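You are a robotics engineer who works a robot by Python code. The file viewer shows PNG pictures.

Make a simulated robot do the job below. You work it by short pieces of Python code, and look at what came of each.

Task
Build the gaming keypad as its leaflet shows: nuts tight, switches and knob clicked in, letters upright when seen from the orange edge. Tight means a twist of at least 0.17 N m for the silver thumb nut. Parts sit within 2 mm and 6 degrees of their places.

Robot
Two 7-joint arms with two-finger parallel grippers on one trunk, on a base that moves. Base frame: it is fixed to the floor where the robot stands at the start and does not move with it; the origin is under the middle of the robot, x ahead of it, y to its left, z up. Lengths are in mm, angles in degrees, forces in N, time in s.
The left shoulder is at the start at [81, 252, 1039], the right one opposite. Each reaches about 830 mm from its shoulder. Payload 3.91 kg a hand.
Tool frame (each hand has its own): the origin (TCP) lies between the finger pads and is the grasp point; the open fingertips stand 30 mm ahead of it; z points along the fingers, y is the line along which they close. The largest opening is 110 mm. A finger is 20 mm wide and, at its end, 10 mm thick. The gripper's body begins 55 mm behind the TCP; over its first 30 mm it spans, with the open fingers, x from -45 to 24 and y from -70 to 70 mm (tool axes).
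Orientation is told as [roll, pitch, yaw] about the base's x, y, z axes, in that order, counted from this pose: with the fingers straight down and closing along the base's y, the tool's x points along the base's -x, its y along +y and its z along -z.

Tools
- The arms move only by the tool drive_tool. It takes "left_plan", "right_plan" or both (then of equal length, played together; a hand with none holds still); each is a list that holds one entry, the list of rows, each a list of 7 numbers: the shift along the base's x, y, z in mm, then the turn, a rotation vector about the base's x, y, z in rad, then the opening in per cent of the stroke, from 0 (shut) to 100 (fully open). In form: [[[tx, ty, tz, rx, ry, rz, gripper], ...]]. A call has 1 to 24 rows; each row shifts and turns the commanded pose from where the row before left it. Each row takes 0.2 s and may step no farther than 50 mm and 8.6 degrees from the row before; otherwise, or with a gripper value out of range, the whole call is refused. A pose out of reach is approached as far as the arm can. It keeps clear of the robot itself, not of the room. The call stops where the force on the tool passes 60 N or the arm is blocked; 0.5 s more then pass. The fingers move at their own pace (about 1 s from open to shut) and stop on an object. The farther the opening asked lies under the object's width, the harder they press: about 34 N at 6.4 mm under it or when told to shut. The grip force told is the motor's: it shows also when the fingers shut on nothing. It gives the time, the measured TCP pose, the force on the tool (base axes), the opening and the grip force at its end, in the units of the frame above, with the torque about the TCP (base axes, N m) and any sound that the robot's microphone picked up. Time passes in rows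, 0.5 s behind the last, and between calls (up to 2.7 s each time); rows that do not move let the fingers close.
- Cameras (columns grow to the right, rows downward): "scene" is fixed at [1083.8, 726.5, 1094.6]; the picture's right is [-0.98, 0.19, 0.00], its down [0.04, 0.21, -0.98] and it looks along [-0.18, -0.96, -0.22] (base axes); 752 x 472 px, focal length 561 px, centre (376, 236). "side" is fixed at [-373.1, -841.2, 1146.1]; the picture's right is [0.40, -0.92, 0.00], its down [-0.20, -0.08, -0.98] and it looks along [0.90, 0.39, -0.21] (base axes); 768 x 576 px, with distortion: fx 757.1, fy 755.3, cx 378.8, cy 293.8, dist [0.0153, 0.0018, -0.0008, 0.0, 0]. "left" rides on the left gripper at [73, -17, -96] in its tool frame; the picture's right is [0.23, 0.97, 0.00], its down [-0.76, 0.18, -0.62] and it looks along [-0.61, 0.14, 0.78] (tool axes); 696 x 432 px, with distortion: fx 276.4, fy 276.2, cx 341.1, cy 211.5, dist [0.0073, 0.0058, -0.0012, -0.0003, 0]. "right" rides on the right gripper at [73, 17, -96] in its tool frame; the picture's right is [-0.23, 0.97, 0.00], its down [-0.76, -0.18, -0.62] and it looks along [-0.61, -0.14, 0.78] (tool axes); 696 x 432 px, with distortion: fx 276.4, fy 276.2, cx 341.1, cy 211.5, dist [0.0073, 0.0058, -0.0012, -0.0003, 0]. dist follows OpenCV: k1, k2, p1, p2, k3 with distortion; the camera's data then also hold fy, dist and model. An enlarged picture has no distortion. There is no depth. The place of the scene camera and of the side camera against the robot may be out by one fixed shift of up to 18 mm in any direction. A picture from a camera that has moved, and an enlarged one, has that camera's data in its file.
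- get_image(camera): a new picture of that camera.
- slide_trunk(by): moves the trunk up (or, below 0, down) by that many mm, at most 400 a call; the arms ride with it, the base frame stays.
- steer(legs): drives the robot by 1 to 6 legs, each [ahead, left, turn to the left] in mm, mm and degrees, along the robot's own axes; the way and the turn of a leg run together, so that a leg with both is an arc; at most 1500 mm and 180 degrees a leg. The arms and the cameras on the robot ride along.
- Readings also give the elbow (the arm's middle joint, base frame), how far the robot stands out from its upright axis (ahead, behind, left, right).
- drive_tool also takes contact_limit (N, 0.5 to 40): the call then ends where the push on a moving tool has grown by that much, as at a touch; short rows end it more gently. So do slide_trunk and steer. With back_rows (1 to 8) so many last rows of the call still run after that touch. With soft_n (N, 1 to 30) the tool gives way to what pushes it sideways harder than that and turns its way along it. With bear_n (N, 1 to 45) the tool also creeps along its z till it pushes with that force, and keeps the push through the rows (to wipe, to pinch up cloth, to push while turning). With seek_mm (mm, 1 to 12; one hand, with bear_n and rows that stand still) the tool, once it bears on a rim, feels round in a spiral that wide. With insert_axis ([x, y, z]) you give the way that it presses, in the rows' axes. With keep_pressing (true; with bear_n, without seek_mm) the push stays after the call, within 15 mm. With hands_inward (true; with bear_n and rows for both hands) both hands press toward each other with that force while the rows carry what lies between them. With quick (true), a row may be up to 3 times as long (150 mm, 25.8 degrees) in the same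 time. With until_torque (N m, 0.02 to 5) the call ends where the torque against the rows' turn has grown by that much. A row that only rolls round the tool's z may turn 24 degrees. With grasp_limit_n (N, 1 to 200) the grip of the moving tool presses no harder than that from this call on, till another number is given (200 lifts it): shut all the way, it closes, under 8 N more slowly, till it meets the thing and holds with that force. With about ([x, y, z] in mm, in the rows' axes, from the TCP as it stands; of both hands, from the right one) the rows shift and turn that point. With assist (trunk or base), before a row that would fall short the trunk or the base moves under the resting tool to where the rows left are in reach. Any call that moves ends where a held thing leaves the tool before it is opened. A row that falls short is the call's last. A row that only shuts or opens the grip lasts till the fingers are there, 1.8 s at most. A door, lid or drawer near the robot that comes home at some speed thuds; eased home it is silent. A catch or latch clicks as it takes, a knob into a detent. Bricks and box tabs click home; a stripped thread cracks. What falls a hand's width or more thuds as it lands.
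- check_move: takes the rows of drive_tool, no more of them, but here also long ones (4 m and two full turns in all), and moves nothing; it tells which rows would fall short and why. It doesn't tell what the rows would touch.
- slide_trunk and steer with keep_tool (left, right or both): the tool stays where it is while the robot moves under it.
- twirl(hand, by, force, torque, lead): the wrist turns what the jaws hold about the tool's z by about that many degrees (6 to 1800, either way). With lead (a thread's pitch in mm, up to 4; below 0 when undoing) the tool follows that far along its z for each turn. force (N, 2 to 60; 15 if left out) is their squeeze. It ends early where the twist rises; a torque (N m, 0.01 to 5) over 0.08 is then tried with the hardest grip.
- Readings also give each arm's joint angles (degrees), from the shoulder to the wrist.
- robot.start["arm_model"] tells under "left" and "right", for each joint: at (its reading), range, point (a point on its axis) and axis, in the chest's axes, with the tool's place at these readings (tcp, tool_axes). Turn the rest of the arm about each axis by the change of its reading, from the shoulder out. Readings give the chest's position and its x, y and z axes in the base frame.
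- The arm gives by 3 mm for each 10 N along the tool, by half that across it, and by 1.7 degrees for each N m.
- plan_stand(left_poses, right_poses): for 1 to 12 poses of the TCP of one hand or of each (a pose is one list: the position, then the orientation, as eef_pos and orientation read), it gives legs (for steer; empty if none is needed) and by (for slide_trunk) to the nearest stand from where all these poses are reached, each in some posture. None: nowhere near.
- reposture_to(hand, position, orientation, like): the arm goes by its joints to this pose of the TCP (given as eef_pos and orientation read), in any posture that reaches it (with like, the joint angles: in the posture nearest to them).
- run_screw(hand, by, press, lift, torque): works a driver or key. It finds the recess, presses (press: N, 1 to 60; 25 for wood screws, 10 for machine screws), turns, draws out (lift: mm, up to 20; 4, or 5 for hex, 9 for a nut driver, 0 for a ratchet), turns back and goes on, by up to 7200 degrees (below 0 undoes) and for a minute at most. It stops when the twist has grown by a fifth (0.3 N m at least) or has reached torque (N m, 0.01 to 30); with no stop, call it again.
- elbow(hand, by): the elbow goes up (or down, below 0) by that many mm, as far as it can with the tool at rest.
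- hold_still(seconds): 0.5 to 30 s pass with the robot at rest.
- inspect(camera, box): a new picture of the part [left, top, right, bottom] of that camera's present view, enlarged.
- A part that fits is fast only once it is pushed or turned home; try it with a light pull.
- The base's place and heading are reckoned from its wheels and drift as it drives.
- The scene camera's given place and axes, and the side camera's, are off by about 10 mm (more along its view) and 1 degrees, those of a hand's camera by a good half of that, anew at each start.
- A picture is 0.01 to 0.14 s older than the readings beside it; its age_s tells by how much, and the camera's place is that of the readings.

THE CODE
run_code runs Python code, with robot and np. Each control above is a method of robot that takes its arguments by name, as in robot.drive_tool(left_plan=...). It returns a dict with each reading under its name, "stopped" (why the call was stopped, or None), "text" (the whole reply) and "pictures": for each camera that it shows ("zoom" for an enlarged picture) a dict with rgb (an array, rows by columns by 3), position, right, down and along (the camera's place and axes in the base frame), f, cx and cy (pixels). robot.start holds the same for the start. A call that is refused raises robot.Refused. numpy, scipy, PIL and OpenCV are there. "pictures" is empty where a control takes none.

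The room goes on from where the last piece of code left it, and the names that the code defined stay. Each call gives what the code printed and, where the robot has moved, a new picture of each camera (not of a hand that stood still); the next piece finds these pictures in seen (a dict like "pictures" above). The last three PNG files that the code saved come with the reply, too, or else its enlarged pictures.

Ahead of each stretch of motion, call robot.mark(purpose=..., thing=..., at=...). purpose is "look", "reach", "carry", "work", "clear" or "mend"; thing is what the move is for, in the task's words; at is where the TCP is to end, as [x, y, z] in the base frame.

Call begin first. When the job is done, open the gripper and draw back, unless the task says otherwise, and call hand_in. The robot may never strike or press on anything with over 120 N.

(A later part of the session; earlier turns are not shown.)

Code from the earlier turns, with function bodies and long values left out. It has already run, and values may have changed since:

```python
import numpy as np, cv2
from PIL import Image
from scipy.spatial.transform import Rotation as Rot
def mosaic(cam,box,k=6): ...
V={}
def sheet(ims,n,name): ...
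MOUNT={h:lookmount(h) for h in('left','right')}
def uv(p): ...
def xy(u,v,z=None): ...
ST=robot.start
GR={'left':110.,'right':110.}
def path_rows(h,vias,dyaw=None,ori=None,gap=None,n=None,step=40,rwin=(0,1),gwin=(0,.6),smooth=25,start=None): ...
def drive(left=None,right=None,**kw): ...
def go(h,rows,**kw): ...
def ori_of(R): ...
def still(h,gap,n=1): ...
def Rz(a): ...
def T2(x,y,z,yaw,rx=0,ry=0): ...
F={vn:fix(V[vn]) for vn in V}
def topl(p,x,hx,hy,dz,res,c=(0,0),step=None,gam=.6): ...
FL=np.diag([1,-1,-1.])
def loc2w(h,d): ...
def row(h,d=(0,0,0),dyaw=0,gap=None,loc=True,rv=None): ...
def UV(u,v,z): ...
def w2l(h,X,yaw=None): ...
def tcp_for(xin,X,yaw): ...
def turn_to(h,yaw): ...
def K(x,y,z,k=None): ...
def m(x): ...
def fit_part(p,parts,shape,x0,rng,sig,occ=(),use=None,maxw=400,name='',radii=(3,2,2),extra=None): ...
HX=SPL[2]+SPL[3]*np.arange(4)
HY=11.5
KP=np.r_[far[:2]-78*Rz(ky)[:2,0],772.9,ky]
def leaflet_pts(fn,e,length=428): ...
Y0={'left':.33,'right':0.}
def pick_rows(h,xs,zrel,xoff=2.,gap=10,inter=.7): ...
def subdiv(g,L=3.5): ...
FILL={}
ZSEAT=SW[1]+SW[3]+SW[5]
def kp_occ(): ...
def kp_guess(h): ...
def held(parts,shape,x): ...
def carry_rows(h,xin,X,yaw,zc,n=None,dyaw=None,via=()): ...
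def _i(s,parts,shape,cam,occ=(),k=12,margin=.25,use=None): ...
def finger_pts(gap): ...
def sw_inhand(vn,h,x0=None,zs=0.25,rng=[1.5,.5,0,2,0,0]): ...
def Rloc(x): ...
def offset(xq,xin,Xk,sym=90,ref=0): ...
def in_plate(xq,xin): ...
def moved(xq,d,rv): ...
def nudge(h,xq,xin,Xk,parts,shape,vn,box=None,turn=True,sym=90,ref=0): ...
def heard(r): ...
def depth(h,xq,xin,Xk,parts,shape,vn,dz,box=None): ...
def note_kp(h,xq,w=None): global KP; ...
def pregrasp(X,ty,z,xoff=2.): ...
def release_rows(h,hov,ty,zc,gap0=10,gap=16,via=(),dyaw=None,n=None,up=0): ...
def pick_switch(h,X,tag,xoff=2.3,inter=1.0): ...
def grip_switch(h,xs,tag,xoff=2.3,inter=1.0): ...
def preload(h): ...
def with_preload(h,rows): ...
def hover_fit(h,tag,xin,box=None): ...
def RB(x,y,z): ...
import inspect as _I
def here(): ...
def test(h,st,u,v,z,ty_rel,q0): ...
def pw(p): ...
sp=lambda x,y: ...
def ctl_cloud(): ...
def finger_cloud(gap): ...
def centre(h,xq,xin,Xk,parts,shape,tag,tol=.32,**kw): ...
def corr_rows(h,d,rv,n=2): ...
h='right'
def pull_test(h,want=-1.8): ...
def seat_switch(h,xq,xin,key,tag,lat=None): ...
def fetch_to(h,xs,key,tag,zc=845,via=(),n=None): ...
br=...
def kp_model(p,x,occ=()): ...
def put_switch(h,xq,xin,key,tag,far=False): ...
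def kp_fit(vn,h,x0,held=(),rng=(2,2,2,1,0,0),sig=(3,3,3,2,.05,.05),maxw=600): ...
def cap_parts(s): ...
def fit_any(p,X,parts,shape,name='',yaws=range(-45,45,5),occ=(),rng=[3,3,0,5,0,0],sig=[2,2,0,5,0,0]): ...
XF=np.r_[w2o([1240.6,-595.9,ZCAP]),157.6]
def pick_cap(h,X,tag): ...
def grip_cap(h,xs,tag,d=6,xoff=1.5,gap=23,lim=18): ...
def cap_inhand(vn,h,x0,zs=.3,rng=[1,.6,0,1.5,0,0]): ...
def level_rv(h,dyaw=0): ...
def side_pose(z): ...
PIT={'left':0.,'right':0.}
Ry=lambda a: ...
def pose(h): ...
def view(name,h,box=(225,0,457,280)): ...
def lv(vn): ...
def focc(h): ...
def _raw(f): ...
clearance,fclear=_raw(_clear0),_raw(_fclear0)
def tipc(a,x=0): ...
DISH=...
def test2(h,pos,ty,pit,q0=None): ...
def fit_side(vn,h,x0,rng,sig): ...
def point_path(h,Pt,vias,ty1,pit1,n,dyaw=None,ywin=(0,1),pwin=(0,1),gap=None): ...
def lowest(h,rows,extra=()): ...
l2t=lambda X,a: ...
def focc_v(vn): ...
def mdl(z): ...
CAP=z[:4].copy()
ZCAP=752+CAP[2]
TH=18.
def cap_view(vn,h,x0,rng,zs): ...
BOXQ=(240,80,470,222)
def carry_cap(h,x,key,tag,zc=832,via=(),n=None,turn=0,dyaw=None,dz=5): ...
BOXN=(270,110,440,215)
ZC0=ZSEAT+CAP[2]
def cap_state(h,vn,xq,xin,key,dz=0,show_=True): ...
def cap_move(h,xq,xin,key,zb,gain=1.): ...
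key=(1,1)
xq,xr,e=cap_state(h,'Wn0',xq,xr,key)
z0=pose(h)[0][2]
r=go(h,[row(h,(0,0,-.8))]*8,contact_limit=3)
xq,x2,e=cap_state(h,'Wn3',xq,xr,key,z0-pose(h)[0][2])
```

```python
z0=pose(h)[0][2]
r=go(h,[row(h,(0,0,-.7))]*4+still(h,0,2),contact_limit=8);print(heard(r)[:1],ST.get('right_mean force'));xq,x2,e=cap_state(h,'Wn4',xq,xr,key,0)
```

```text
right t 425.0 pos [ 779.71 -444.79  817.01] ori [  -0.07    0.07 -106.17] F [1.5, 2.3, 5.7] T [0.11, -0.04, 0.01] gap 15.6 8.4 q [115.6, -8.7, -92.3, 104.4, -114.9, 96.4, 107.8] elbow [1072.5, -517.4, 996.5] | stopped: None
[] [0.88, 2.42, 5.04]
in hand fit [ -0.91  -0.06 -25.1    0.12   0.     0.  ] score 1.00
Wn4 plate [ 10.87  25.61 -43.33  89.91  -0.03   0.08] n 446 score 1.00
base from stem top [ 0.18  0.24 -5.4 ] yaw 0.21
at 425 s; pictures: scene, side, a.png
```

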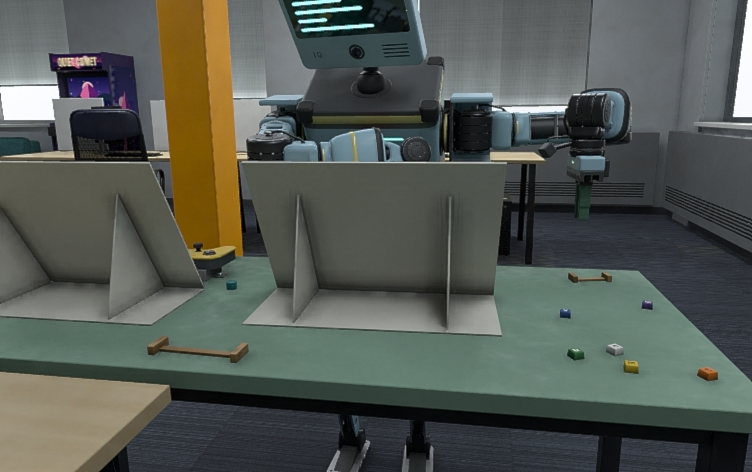

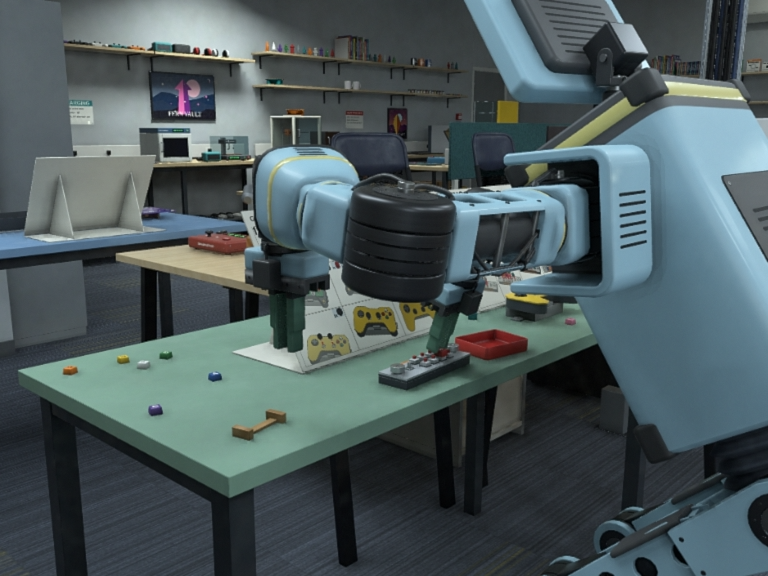

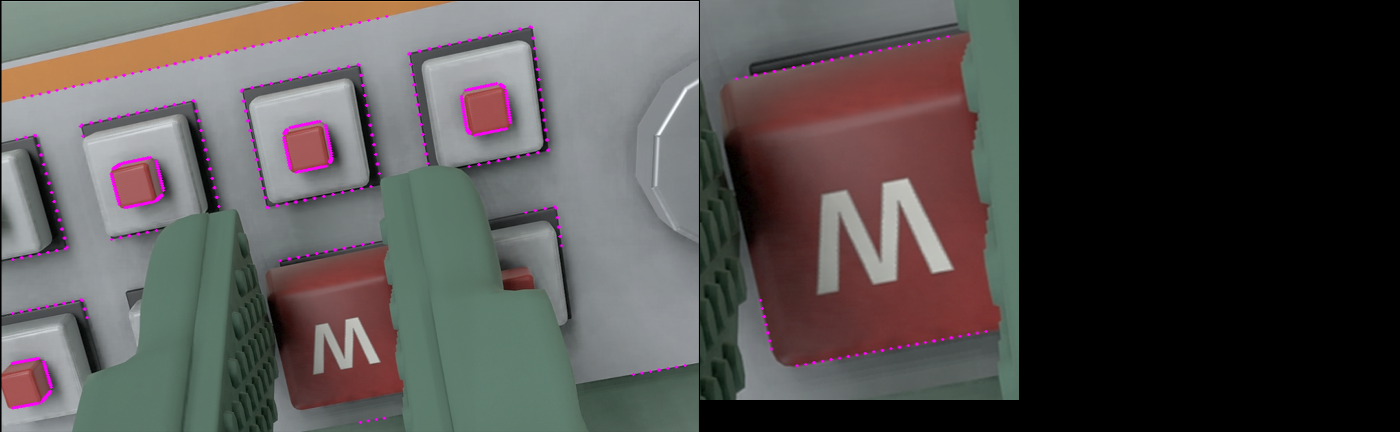

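```python
ps=F['sd0'];im=ps['rgb'][60:860,2540:3460];Image.fromarray((255*(im/255.)**.8).astype(np.uint8)).resize((1380,1200),Image.LANCZOS).save('b.png')
r=go(h,[row(h,(0,0,1.3))]*3+still(h,0,3));print(heard(r)[:1],ST.get('right_mean force'));xq,x2,e=cap_state(h,'Wn5',xq,xr,key,-1)
```

```text
right t 426.3 pos [ 780.09 -444.16  817.71] ori [  -0.06   -0.22 -106.12] F [-0.1, 0.1, 0.3] T [0.02, 0.0, -0.04] gap 15.6 8.5 q [115.7, -8.7, -92.1, 104.2, -114.6, 96.4, 107.5] elbow [1072.5, -517.4, 996.5] | stopped: None
[] [-0.05, 0.06, -0.37]
in hand fit [ -0.91  -0.05 -25.1    0.13   0.     0.  ] score 1.00
Wn5 plate [ 10.89  25.61 -44.32  89.83  -0.31   0.06] n 451 score 0.99
base from stem top [ 0.17  0.12 -4.35] yaw 0.31
at 426 s; pictures: scene, side, b.png, a.png
```

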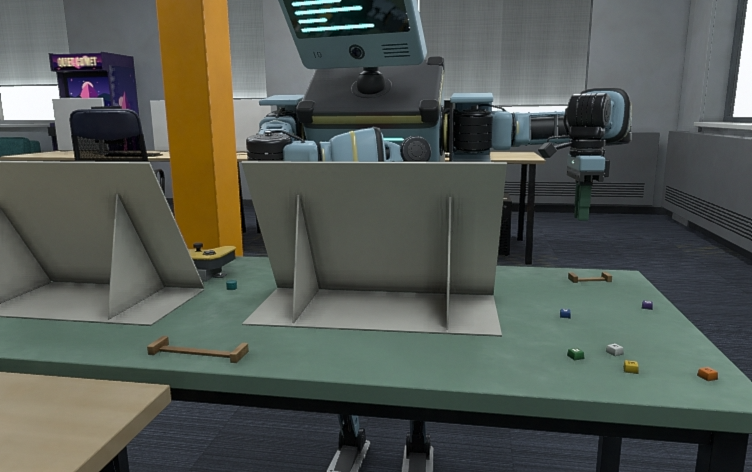

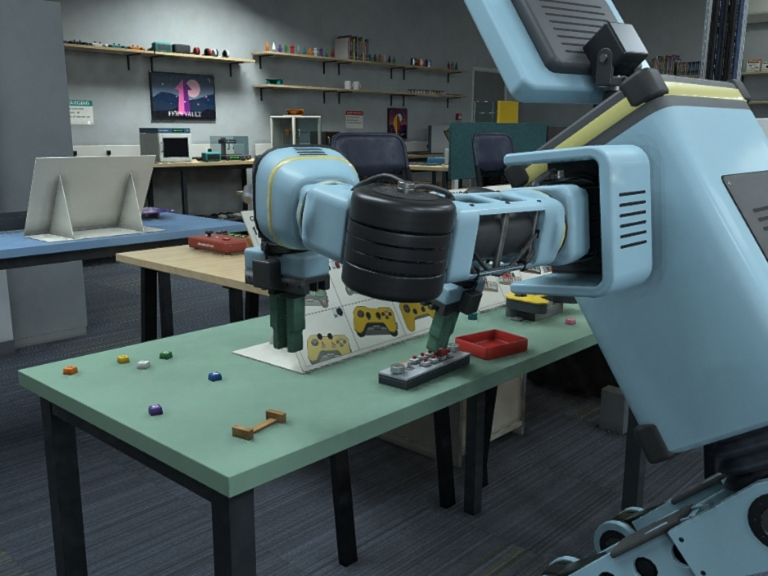

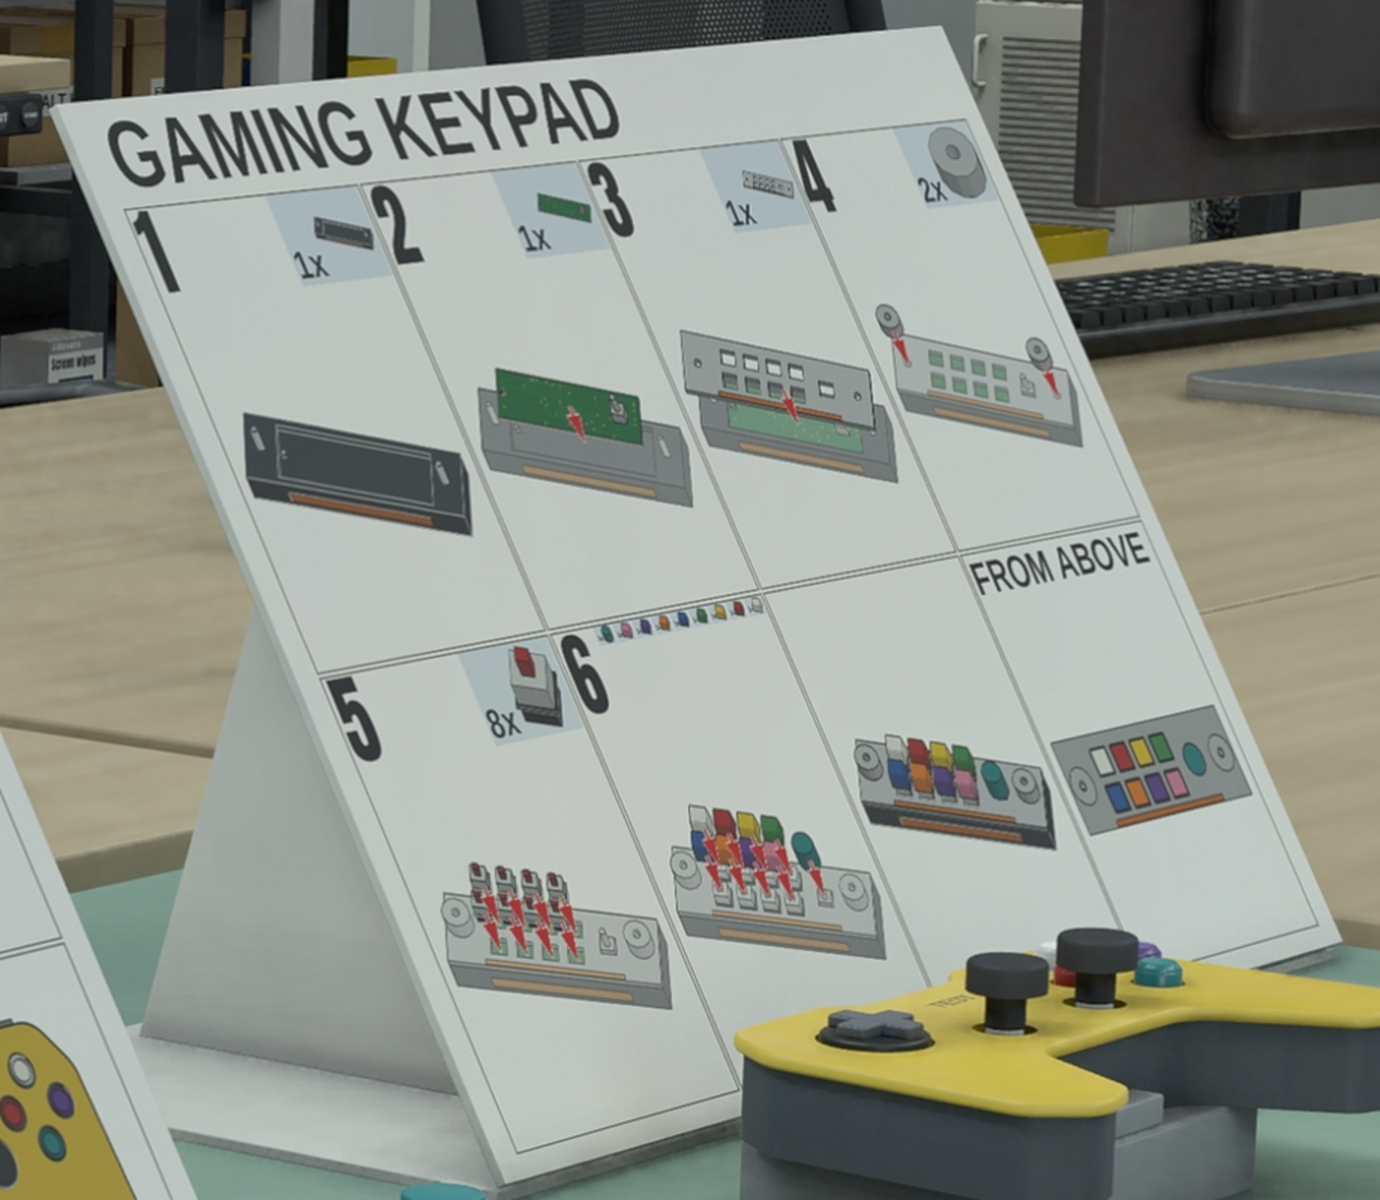

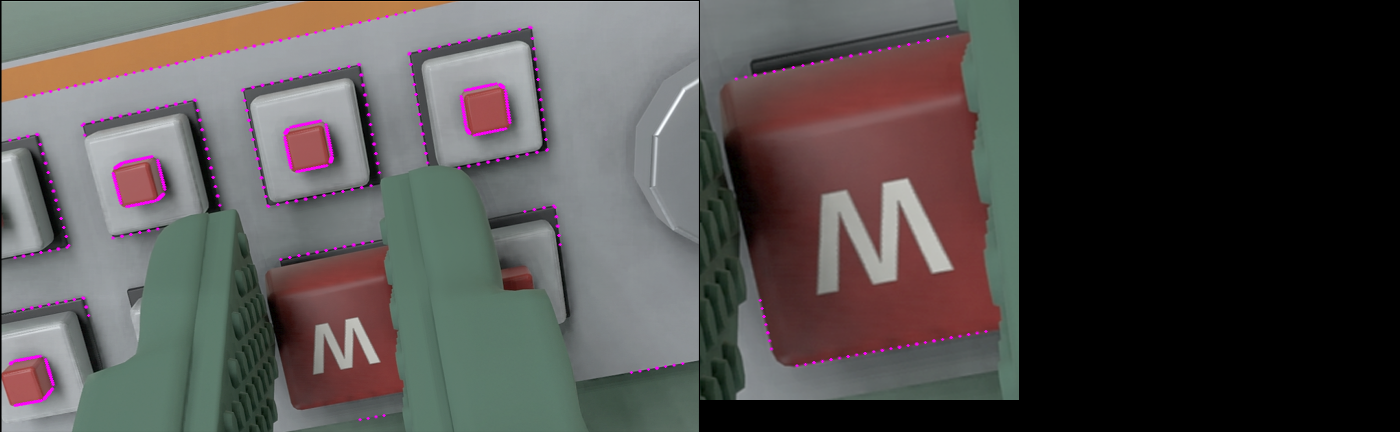

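```python
r=go(h,[row(h,(0,0,-1.1))]*6,contact_limit=12);print(heard(r)[:1]);xq,x2,e=cap_state(h,'Wn6',xq,xr,key,1)
```

```text
right t 427.9 pos [ 781.23 -444.12  814.91] ori [  -0.38    0.07 -106.16] F [0.0, 0.1, 11.1] T [0.07, 0.01, 0.0] gap 15.7 8.5 q [115.5, -8.5, -92.3, 104.4, -115.1, 96.2, 107.6] elbow [1075.8, -518.1, 992.6] | stopped: None
[]
in hand fit [ -1.09   0.04 -25.12   0.02   0.     0.  ] score 1.00
Wn6 plate [ 10.68  25.62 -42.96  89.83  -0.02   0.37] n 443 score 0.99
base from stem top [ 0.16  0.19 -5.92] yaw 0.19
at 428 s; pictures: scene, side, a.png
```

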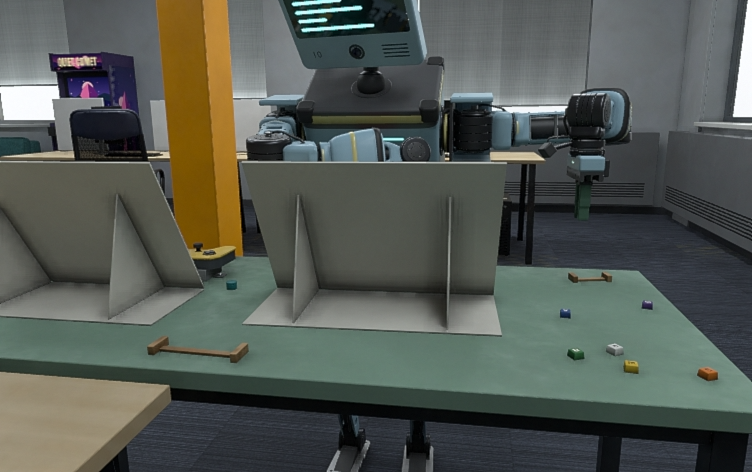

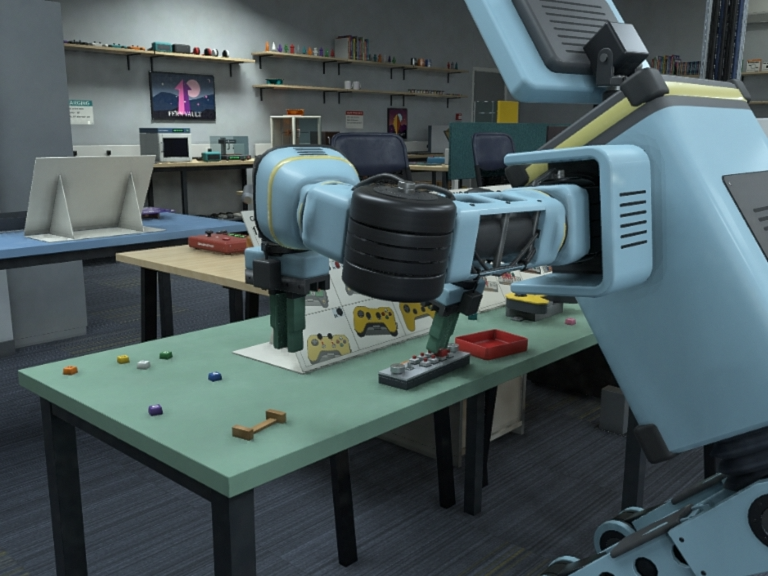

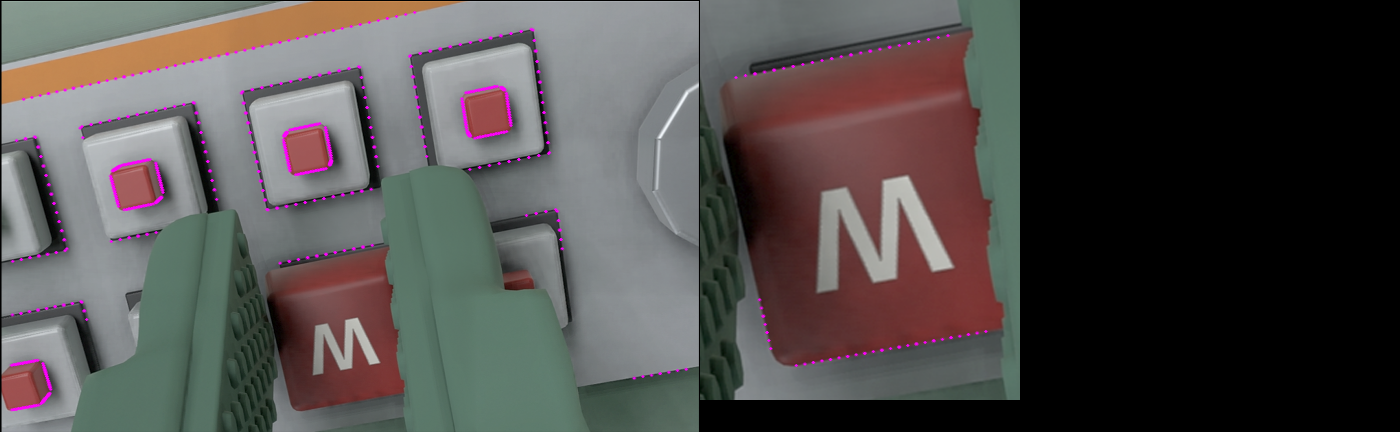

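```python
FILL[(1,1)]='cap'
XF[2]=ZCAP
for ty in(-22.4,-112.4,67.6):
    tcp=XF[:3]-[0,0,4.5]-Rz(ty+180)@tipc(TH,-10);print(ty,test2(h,tcp,ty,TH),test2(h,K(HX[3],-HY,45),ty+6.2,TH))
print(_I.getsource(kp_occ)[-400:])
```

```text
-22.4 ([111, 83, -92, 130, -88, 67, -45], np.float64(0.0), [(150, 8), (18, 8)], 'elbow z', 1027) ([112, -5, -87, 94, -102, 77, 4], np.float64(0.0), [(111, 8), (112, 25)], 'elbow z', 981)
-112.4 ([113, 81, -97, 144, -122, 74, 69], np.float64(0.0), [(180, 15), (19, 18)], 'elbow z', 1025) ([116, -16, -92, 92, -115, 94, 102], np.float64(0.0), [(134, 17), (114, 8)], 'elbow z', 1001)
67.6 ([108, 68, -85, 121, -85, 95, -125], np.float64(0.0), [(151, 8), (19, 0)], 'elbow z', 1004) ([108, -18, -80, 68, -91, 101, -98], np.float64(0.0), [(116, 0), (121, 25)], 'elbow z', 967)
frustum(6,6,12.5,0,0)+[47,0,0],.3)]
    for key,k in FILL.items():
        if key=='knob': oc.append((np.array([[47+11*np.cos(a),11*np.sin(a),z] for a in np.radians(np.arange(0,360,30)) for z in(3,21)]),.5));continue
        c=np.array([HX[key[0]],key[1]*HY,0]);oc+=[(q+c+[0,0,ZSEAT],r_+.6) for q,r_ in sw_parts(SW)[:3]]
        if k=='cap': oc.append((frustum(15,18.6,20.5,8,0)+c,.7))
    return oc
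at 428 s; pictures: none, as the robot has not moved
```

```python
def box_at(h,Xl,w=116,hh=72):
    q=Ry(-PIT[h])@FL@np.array(Xl[:3],float);c=(q-MOUNT[h][0])@MOUNT[h][1];u,v=341.1+276.4*c[0]/c[2],211.5+276.4*c[1]/c[2]
    return (int(u-w/2),int(v-hh/2),int(u+w/2),int(v+hh/2))
def cap_hover(X,ty,dz=20): return np.array(X[:3])+[0,0,dz]-Rz(ty+180)@tipc(TH,-10)
def pick_cap(h,X,tag):
    x0=w2l(h,X[:3]);view(tag+'a',h,box_at(h,x0-[0,0,4]));y0=(X[3]-ori_of(pose(h)[1])[2]+45)%90-45
    xs,im=fit_part(lv(tag+'a'),cap_parts,CAP,np.r_[x0,y0,0,0],[5,5,0,5,0,0],[2,2,.5,3,0,0],occ=focc(h),name=tag,radii=(4,3,2))
    k=np.round(((X[3]-180-ori_of(pose(h)[1])[2]-xs[3]+180)%360-180)/90);print('letter yaw in hand',k*90)
    sheet([im,topl(lv(tag+'a'),xs[:4]+[0,0,0,90*k],12,12,0,.06)],2,'b.png');return xs
ty=XF[3]-180;hov=cap_hover(XF,ty)
rows=release_rows(h,hov,ty,850,gap0=20.5,gap=24,n=17)+still(h,24,3);rows=[row(h,(0,0,3.0),gap=0)]+rows
print(len(rows),np.degrees(np.linalg.norm(np.array(rows)[:,3:6],axis=1)).max(),fclear(h,rows));clearance(right=rows)
robot.mark(purpose='reach',thing='pink F cap',at=list(map(float,hov)))
r=go(h,rows);xs=pick_cap(h,XF,'F')
```

```text
22 6.158528065992267 (np.float64(3.2), 18)
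clearance {'left': (239, 0, 15), 'right': (146, 0, 17), 'between': (169, 2)} q end {'left': [117.0, 100.0, -76.0, 125.0, -84.0, 96.0, -60.0], 'right': [113.0, 84.0, -88.0, 131.0, -84.0, 71.0, -44.0]}
right t 432.3 pos [1201.24 -593.33  811.34] ori [  0.33   0.01 -22.55] F [-0.2, 0.5, 0.1] T [0.02, -0.01, -0.05] gap 23.4 0.2 q [109.1, 84.3, -85.6, 130.9, -85.2, 70.1, -43.8] elbow [1364.7, -899.2, 1030.5] | stopped: None
F fit [ -1.29   1.1  -49.15  -0.42   0.     0.  ] score 0.98
letter yaw in hand 0.0
at 432 s; pictures: scene, right, side, b.png
```

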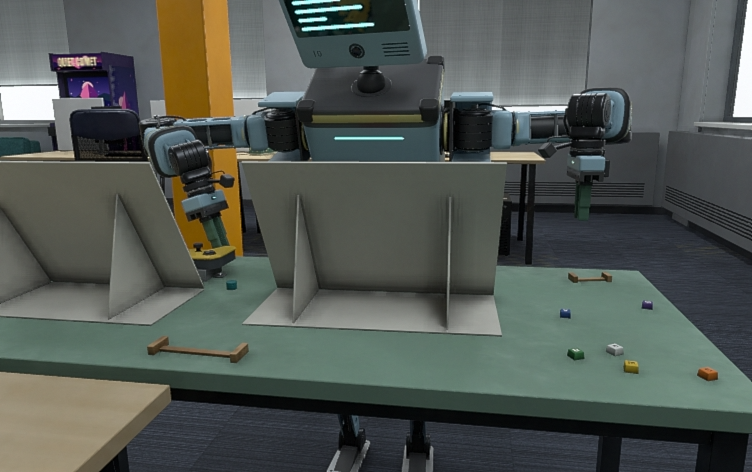

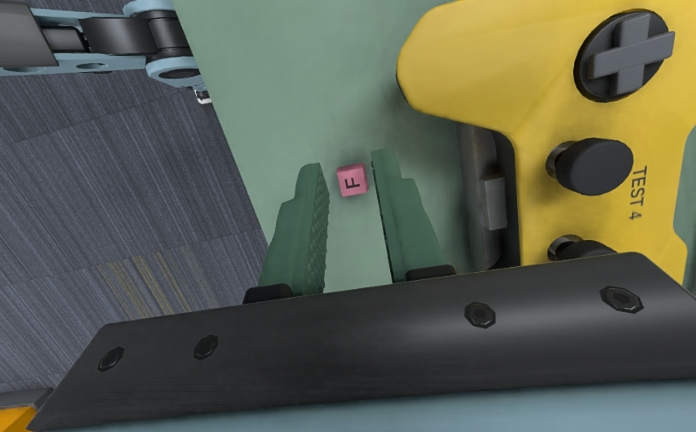

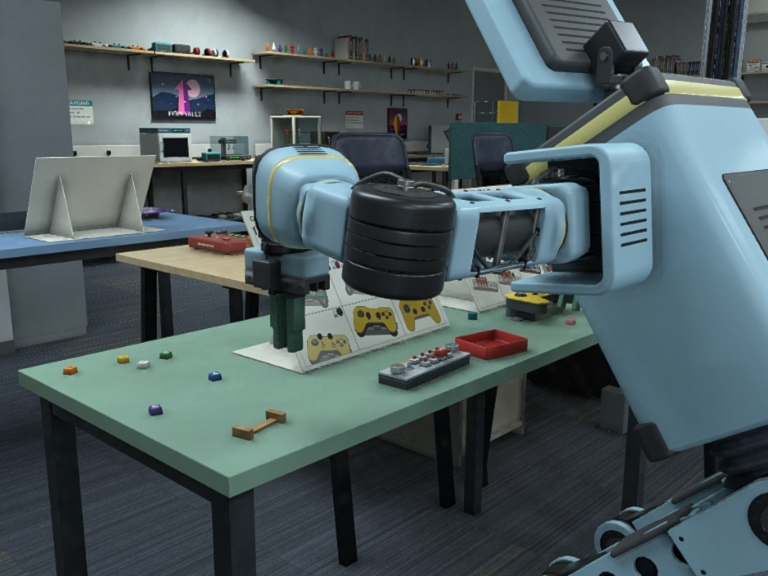

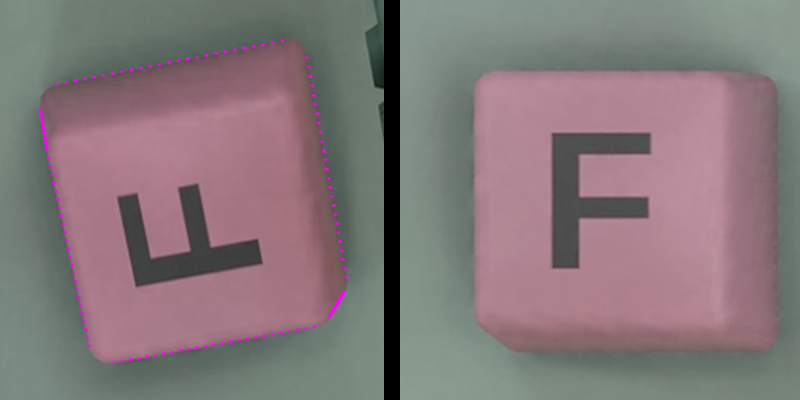

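```python
half=[(957,457),(926,457),(907,491),(892,497),(881,492),(873,481),(878,407),(897,386),(932,385),(942,393),(957,393)]
poly=np.array([xy(*q) for q in half+[(1914-a+4,b_) for a,b_ in half[::-1]]],np.float32);pts=[]
for x_ in np.arange(poly[:,0].min(),poly[:,0].max(),3):
    for y_ in np.arange(poly[:,1].min(),poly[:,1].max(),3):
        dd=cv2.pointPolygonTest(poly,(float(x_),float(y_)),True)
        if dd>=0: pts+=[[x_,y_,z_] for z_ in((804,810) if uv([x_,y_])[1]<450 else (804,))]+([[x_,y_,z_] for z_ in range(776,804,4)] if dd<3 else [])
pts+=[xy(u,v,z_) for u in range(900,1020,4) for v in(476,) for z_ in range(754,780,4)]+[xy(u+11*np.cos(a),v+11*np.sin(a),z_) for u,v in((937,438),(977,439)) for a in np.radians(np.arange(0,360,30)) for z_ in(812,816,822)]
CTL=np.r_[pts,br,DISH]
def grip_cap(h,xs,tag,d=4.5,cloud=None):
    t=xs[:3]-[0,-Y0[h]*0,d]-tipc(PIT[h],-10)-[0,Y0[h],0];yw=xs[3]
    rows=[row(h,(t[0]*.7,t[1]*.7,t[2]*.35),yw*.6,gap=23),row(h,(t[0]*.3,t[1]*.3,t[2]*.35),yw*.4,gap=23),row(h,(0,0,t[2]*.2),gap=23),row(h,(0,0,t[2]*.1),gap=23)]+still(h,23,2)
    for r_ in rows: r_[6]=GR[h]/1.1
    fc=fclear(h,rows,cloud);print('room',fc)
    if fc[0]<7: return None
    robot.mark(purpose='reach',thing=tag+' cap',at=list(map(float,pose(h)[0]+loc2w(h,t))))
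    r=drive(**{h:rows});x0=np.r_[tipc(PIT[h],-10)+[0,Y0[h],d],0,0,0];zt=ZCAP-pose(h)[0][2];x0[2]=(x0[2]+zt)/2
    x,im=cap_view(tag+'o',h,x0,[2,2,0,2,0,0],.5);Image.fromarray(im).save('a.png');return x
def close_cap(h,x,tag):
    r=drive(**{h:[row(h,gap=0)]+still(h,0,1)},grasp_limit_n=8)
    robot.mark(purpose='carry',thing=tag+' cap',at=list(map(float,pose(h)[0]+[0,0,3])))
    r=go(h,[row(h,(0,0,1.2)),row(h,(0,0,1.8))]+still(h,0,2));g=ST[h+'_finger_gap']
    xb,im=cap_view(tag+'c',h,np.r_[x[0],Y0[h],x[2],x[3],0,0],[1,1,0,3,0,0],.1);sheet([V[tag+'o']['rgb'],V[tag+'c']['rgb']],2,'c.png')
    ok=abs(xb[0]-x[0])<.45 and g>14.5 and abs(ST[h+'_mean force'][2])<.9;print('held',ok,ST[h+'_mean force']);return xb,ok
x=grip_cap(h,xs,'pink F')
if x is not None and 3<x[2]-tipc(TH,-10)[2]<6.5: xr,ok=close_cap(h,x,'pink F')
```

```text
room (np.float64(18.7), 3)
pink Fo fit [ -0.49  -0.19 -26.48   0.09   0.     0.  ] score 0.97
   corner from top centre [-0.32  0.19 -3.38]
right t 435.7 pos [1200.75 -594.48  790.33] ori [  0.19  -0.07 -22.98] F [-0.2, 0.0, 0.5] T [0.02, 0.0, 0.0] gap 15.2 9.2 q [106.0, 84.1, -85.3, 130.6, -87.5, 68.0, -43.5] elbow [1363.2, -899.7, 1021.8] | stopped: None
pink Fc fit [ -0.51   0.02 -26.42   0.29   0.     0.  ] score 0.98
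   corner from top centre [-0.31 -0.02 -3.44]
held True [0.22, -0.34, -0.2]
at 436 s; pictures: scene, right, side, a.png, c.png
```

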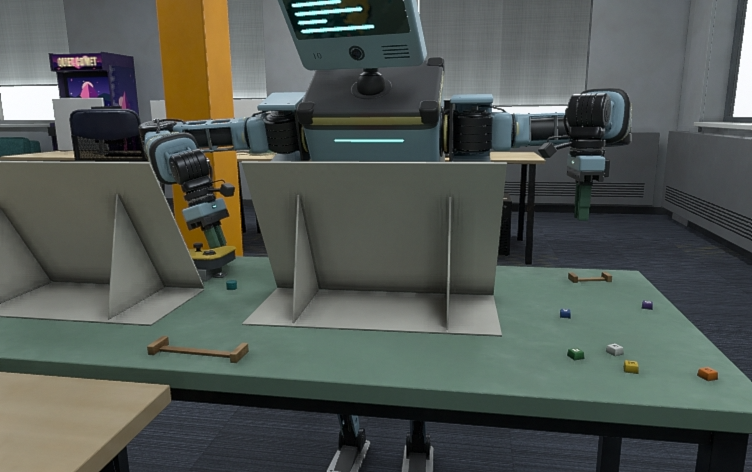

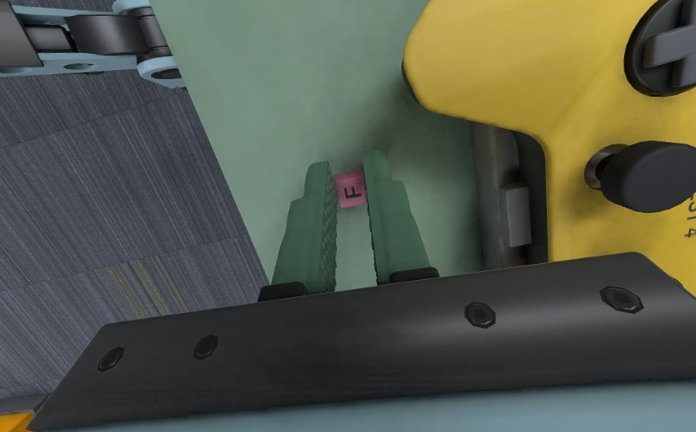

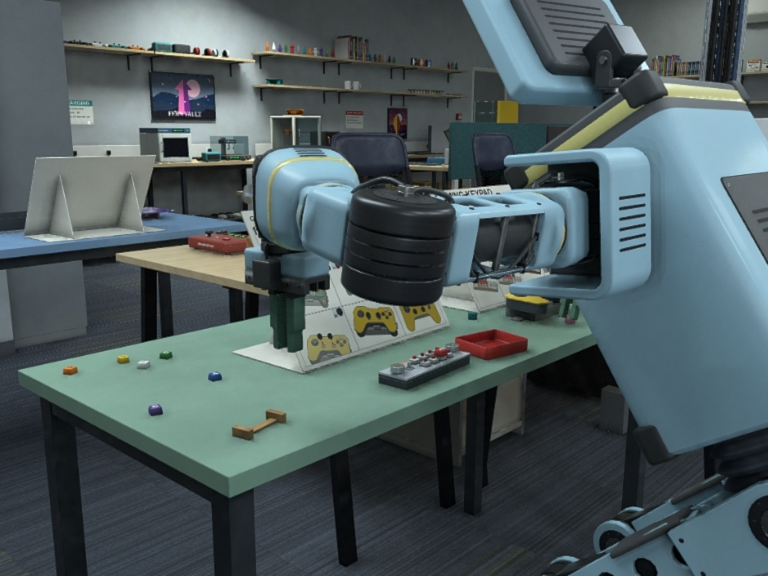

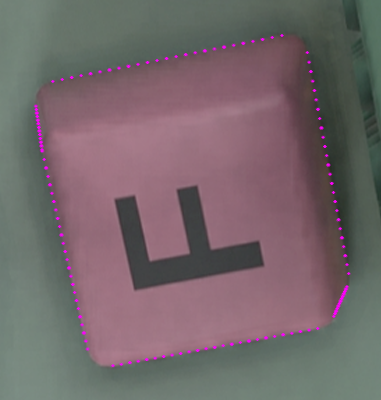

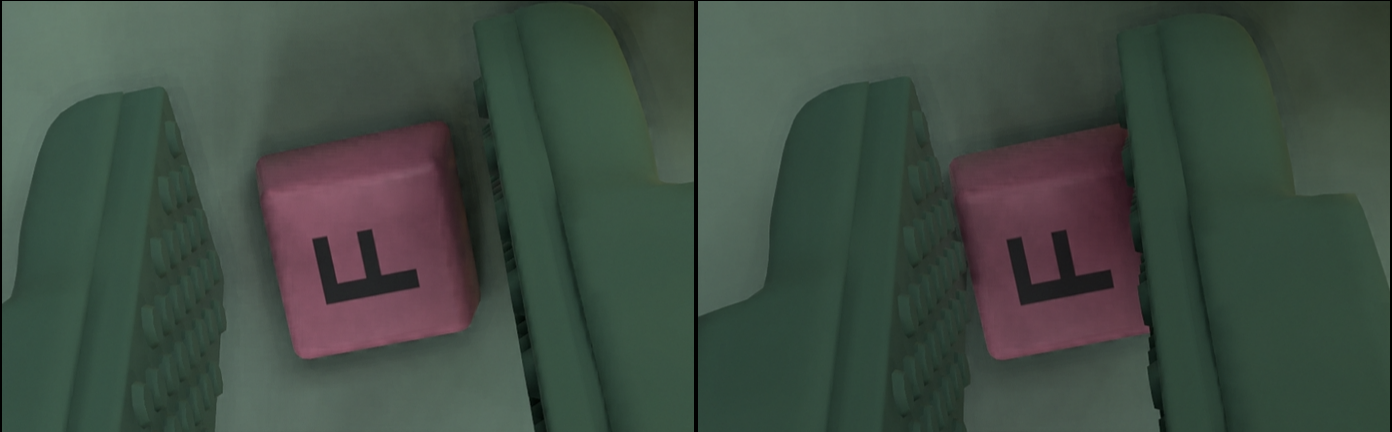

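```python
def carry_cap(h,x,key,tag,via,n,turn=0,dyaw=None,dz=5,rwin=(.1,.9),cloud=None,zc=None):
    hole=np.array([HX[key[0]],key[1]*HY,0]);tg,ty=tcp_for(x,K(*hole[:2],ZC0+dz),KP[3]-turn);dy=turn_to(h,ty) if dyaw is None else dyaw+(turn_to(h,ty)-dyaw+180)%360-180
    rows=path_rows(h,[*via,np.r_[tg[:2],zc or tg[2]+4],tg],dyaw=dy,ori=[0,0,ty],n=n,rwin=rwin,smooth=22)+still(h,0,3)
    fc=fclear(h,rows,cloud);print('room',fc,'turn',round(dy),'rows',np.linalg.norm(np.array(rows)[:,:3],axis=1).max().round(),np.degrees(np.linalg.norm(np.array(rows)[:,3:6],axis=1)).max().round(1));cl=clearance(right=rows)
    if fc[0]<8 or cl[h][0]<10: return None,x
    robot.mark(purpose='carry',thing=tag+' cap',at=list(map(float,tg)))
    r=go(h,rows)
    if r['stopped'] or ST[h+'_finger_gap']<13: return None,x
    view(tag+'h',h,BOXQ);x2,im=fit_part(lv(tag+'h'),cap_parts,CAP,x,None,[2,1,.05,3,0,0],occ=focc(h),name='in hand')
    xq,im2=kp_fit(tag+'h',h,kp_guess(h),held(cap_parts,CAP,x2),rng=(3,3,3,1,0,0),maxw=800);sheet([im2,im],2,'b.png');note_kp(h,xq)
    print('off stem',in_plate(xq,x2)-hole-[0,0,ZC0],'yaw',(x2[3]-xq[3]+45)%90-45);return xq,x2
xq,xr=carry_cap(h,xr,(3,-1),'pink F',[UV(932,541,797),UV(860,541,798),UV(790,530,803),UV(745,522,829),UV(600,515,833)],21,zc=833)
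```

```text
room (np.float64(23.7), 0) turn 6 rows 29.0 0.4
clearance {'left': (239, 0, 15), 'right': (116, 20, 8), 'between': (136, 20)} q end {'left': [118.0, 100.0, -76.0, 125.0, -84.0, 97.0, -60.0], 'right': [115.0, -5.0, -87.0, 94.0, -100.0, 77.0, 5.0]}
right t 440.6 pos [ 743.23 -410.41  830.25] ori [  0.13  -0.21 -16.57] F [0.1, 0.0, 0.2] T [0.05, 0.01, 0.0] gap 15.2 9.1 q [115.6, -5.3, -87.0, 94.0, -99.4, 76.5, 5.0] elbow [1090.6, -518.3, 991.4] | stopped: None
in hand fit [ -0.5   -0.01 -26.43   0.12   0.     0.  ] score 0.96
pink Fh plate [-19.42  11.42 -56.48   0.3    0.1   -0.21] n 113 score 1.00
off stem [0.92 0.03 6.41] yaw -0.18695918220819863
at 441 s; pictures: scene, right, side, b.png
```

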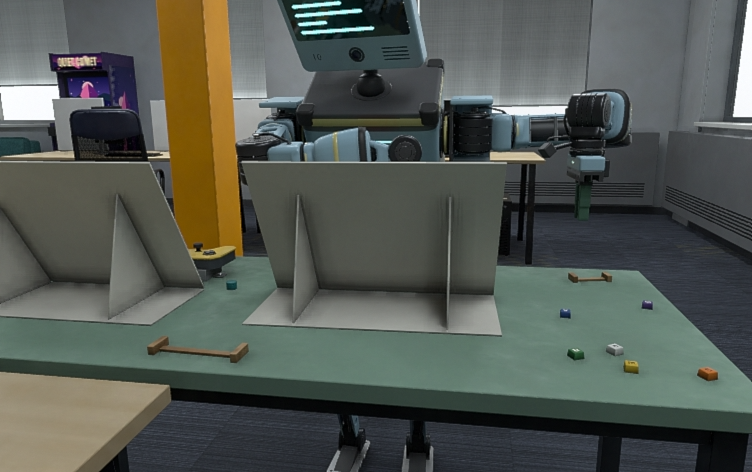

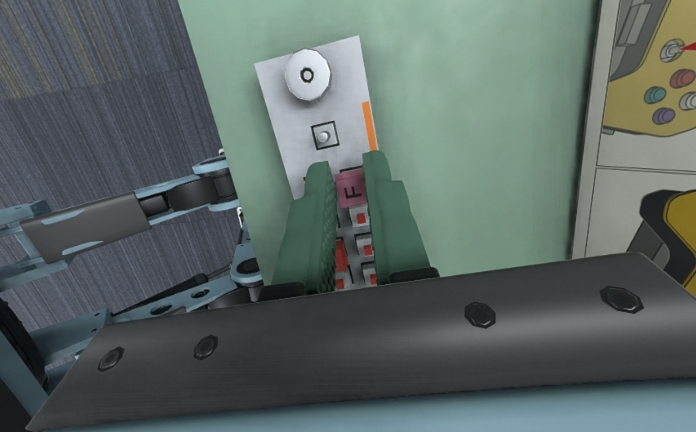

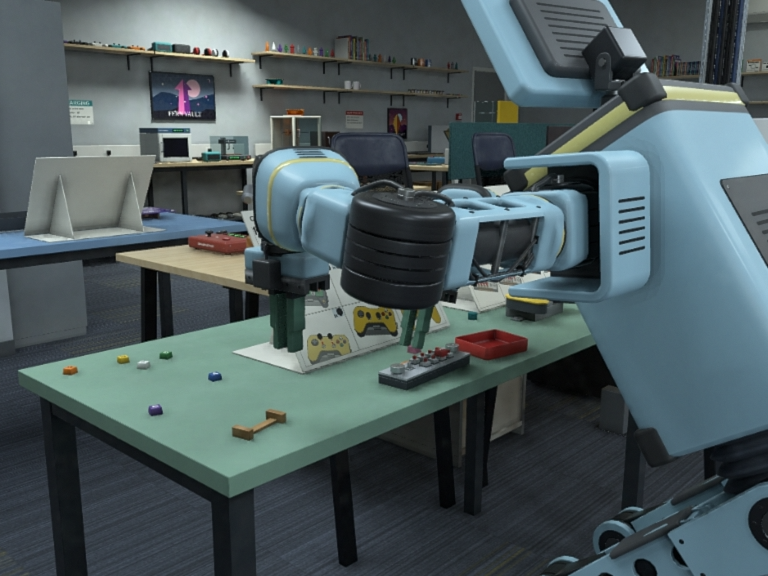

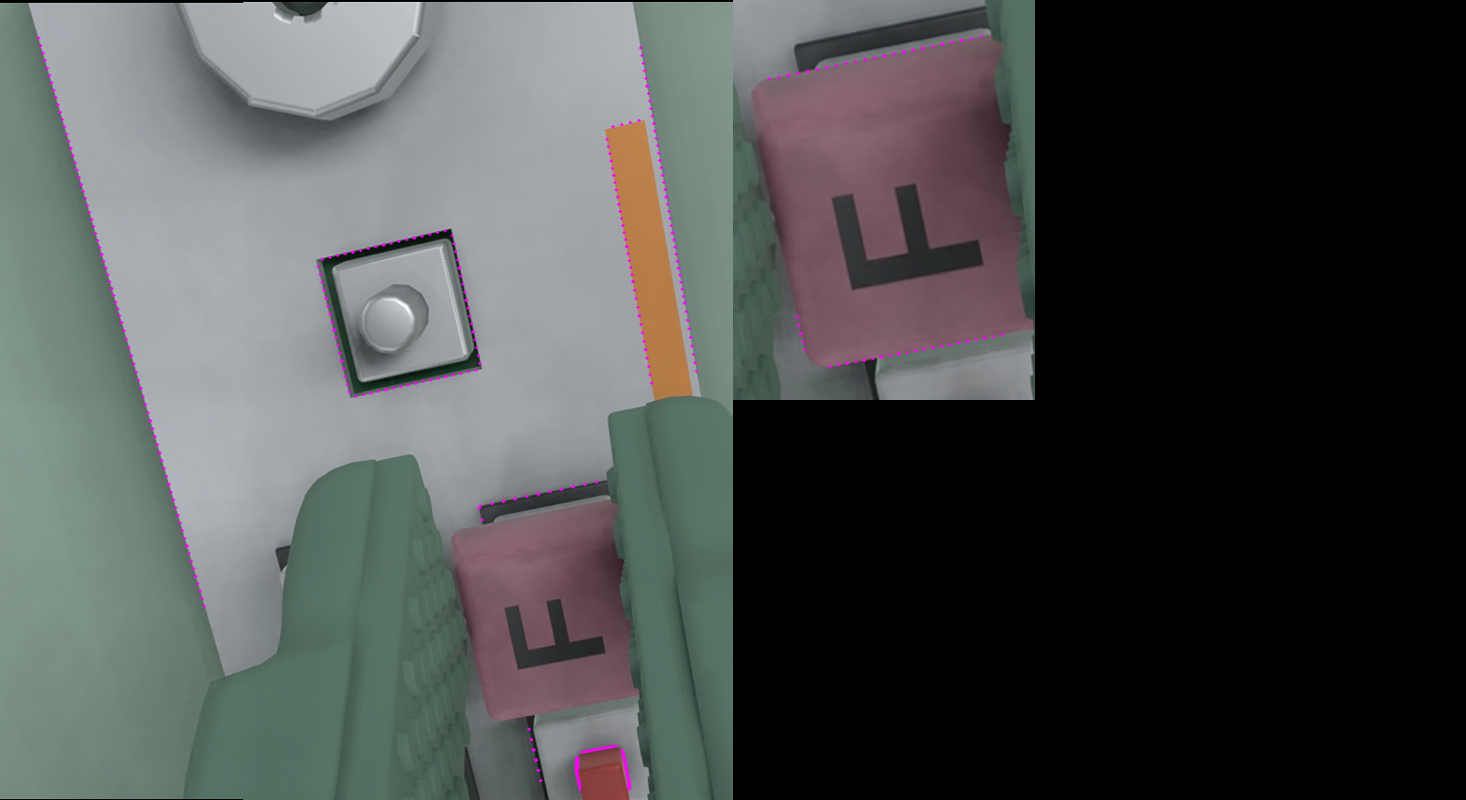

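```python
def put_cap(h,xq,xin,key,tag,zend=-5.4,lim=2.5):
    robot.mark(purpose='carry',thing=tag+' cap',at=list(map(float,pose(h)[0]+[0,0,zend-(in_plate(xq,xin)[2]-ZC0)])))
    xq=cap_move(h,xq,xin,key,1.3,.8);xq,x2,e=cap_state(h,tag+'n0',xq,xin,key)
    if np.abs(e[:2]).max()>1.0:
        xq=cap_move(h,xq,xin,key,1.0,.65);xq,x2,e=cap_state(h,tag+'n1',xq,xin,key)
    for k in range(3):
        if np.abs(e[:2]).max()>1.5 or abs(x2[0]-xin[0])>.5: print('check');return xq,e,False
        z0=pose(h)[0][2];D=e[2]-zend+(1.0 if zend<-5 else 0);n=int(np.ceil(D/1.0))
        rows=([row(h,Rz(KP[3])@np.r_[-.6*e[:2],0]+[0,0,-.2 if k==0 else .1],loc=False)] if np.abs(e[:2]).max()>.2 else [])+[row(h,(0,0,-D/n))]*n+still(h,0,1)
        r=drive(**{h:rows},contact_limit=lim);print(ST[h+'_force']);xq,x2,e=cap_state(h,tag+f'd{k}',xq,xin,key,z0-pose(h)[0][2])
        if e[2]<zend+.8: return xq,e,True
    return xq,e,False
BOXN=(270,90,420,222)
xq,e,ok=put_cap(h,xq,xr,(3,-1),'pink F');print(ok)
```

```text
in hand fit [ -0.5   -0.01 -26.4    0.32   0.     0.  ] score 0.99
pink Fn0 plate [-19.42  11.3  -51.68   0.32   0.09  -0.16] n 85 score 1.00
base from stem top [0.89 0.12 1.65] yaw 0.01
STOPPED stopped in row 9 (right hand): the force on the tool changed by as much as was asked; the commanded pose now lies on the row's line, as far along as the tool got
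[-0.1, 0.9, 1.0]
in hand fit [ -0.53  -0.01 -26.4    0.24   0.     0.  ] score 0.99
pink Fd0 plate [-18.45  11.23 -45.59   0.32   0.11  -0.28] n 66 score 1.00
base from stem top [-0.09  0.21 -4.48] yaw -0.07
STOPPED stopped in row 4 (right hand): the force on the tool changed by as much as was asked; the commanded pose now lies on the row's line, as far along as the tool got
[0.8, 1.1, -0.4]
in hand fit [ -0.53  -0.01 -26.4    0.25   0.     0.  ] score 0.99
pink Fd1 plate [-18.53  11.23 -44.88   0.31   0.1   -0.16] n 66 score 1.00
base from stem top [-0.05  0.19 -5.16] yaw -0.07
True
at 445 s; pictures: scene, right, side, a.png
```

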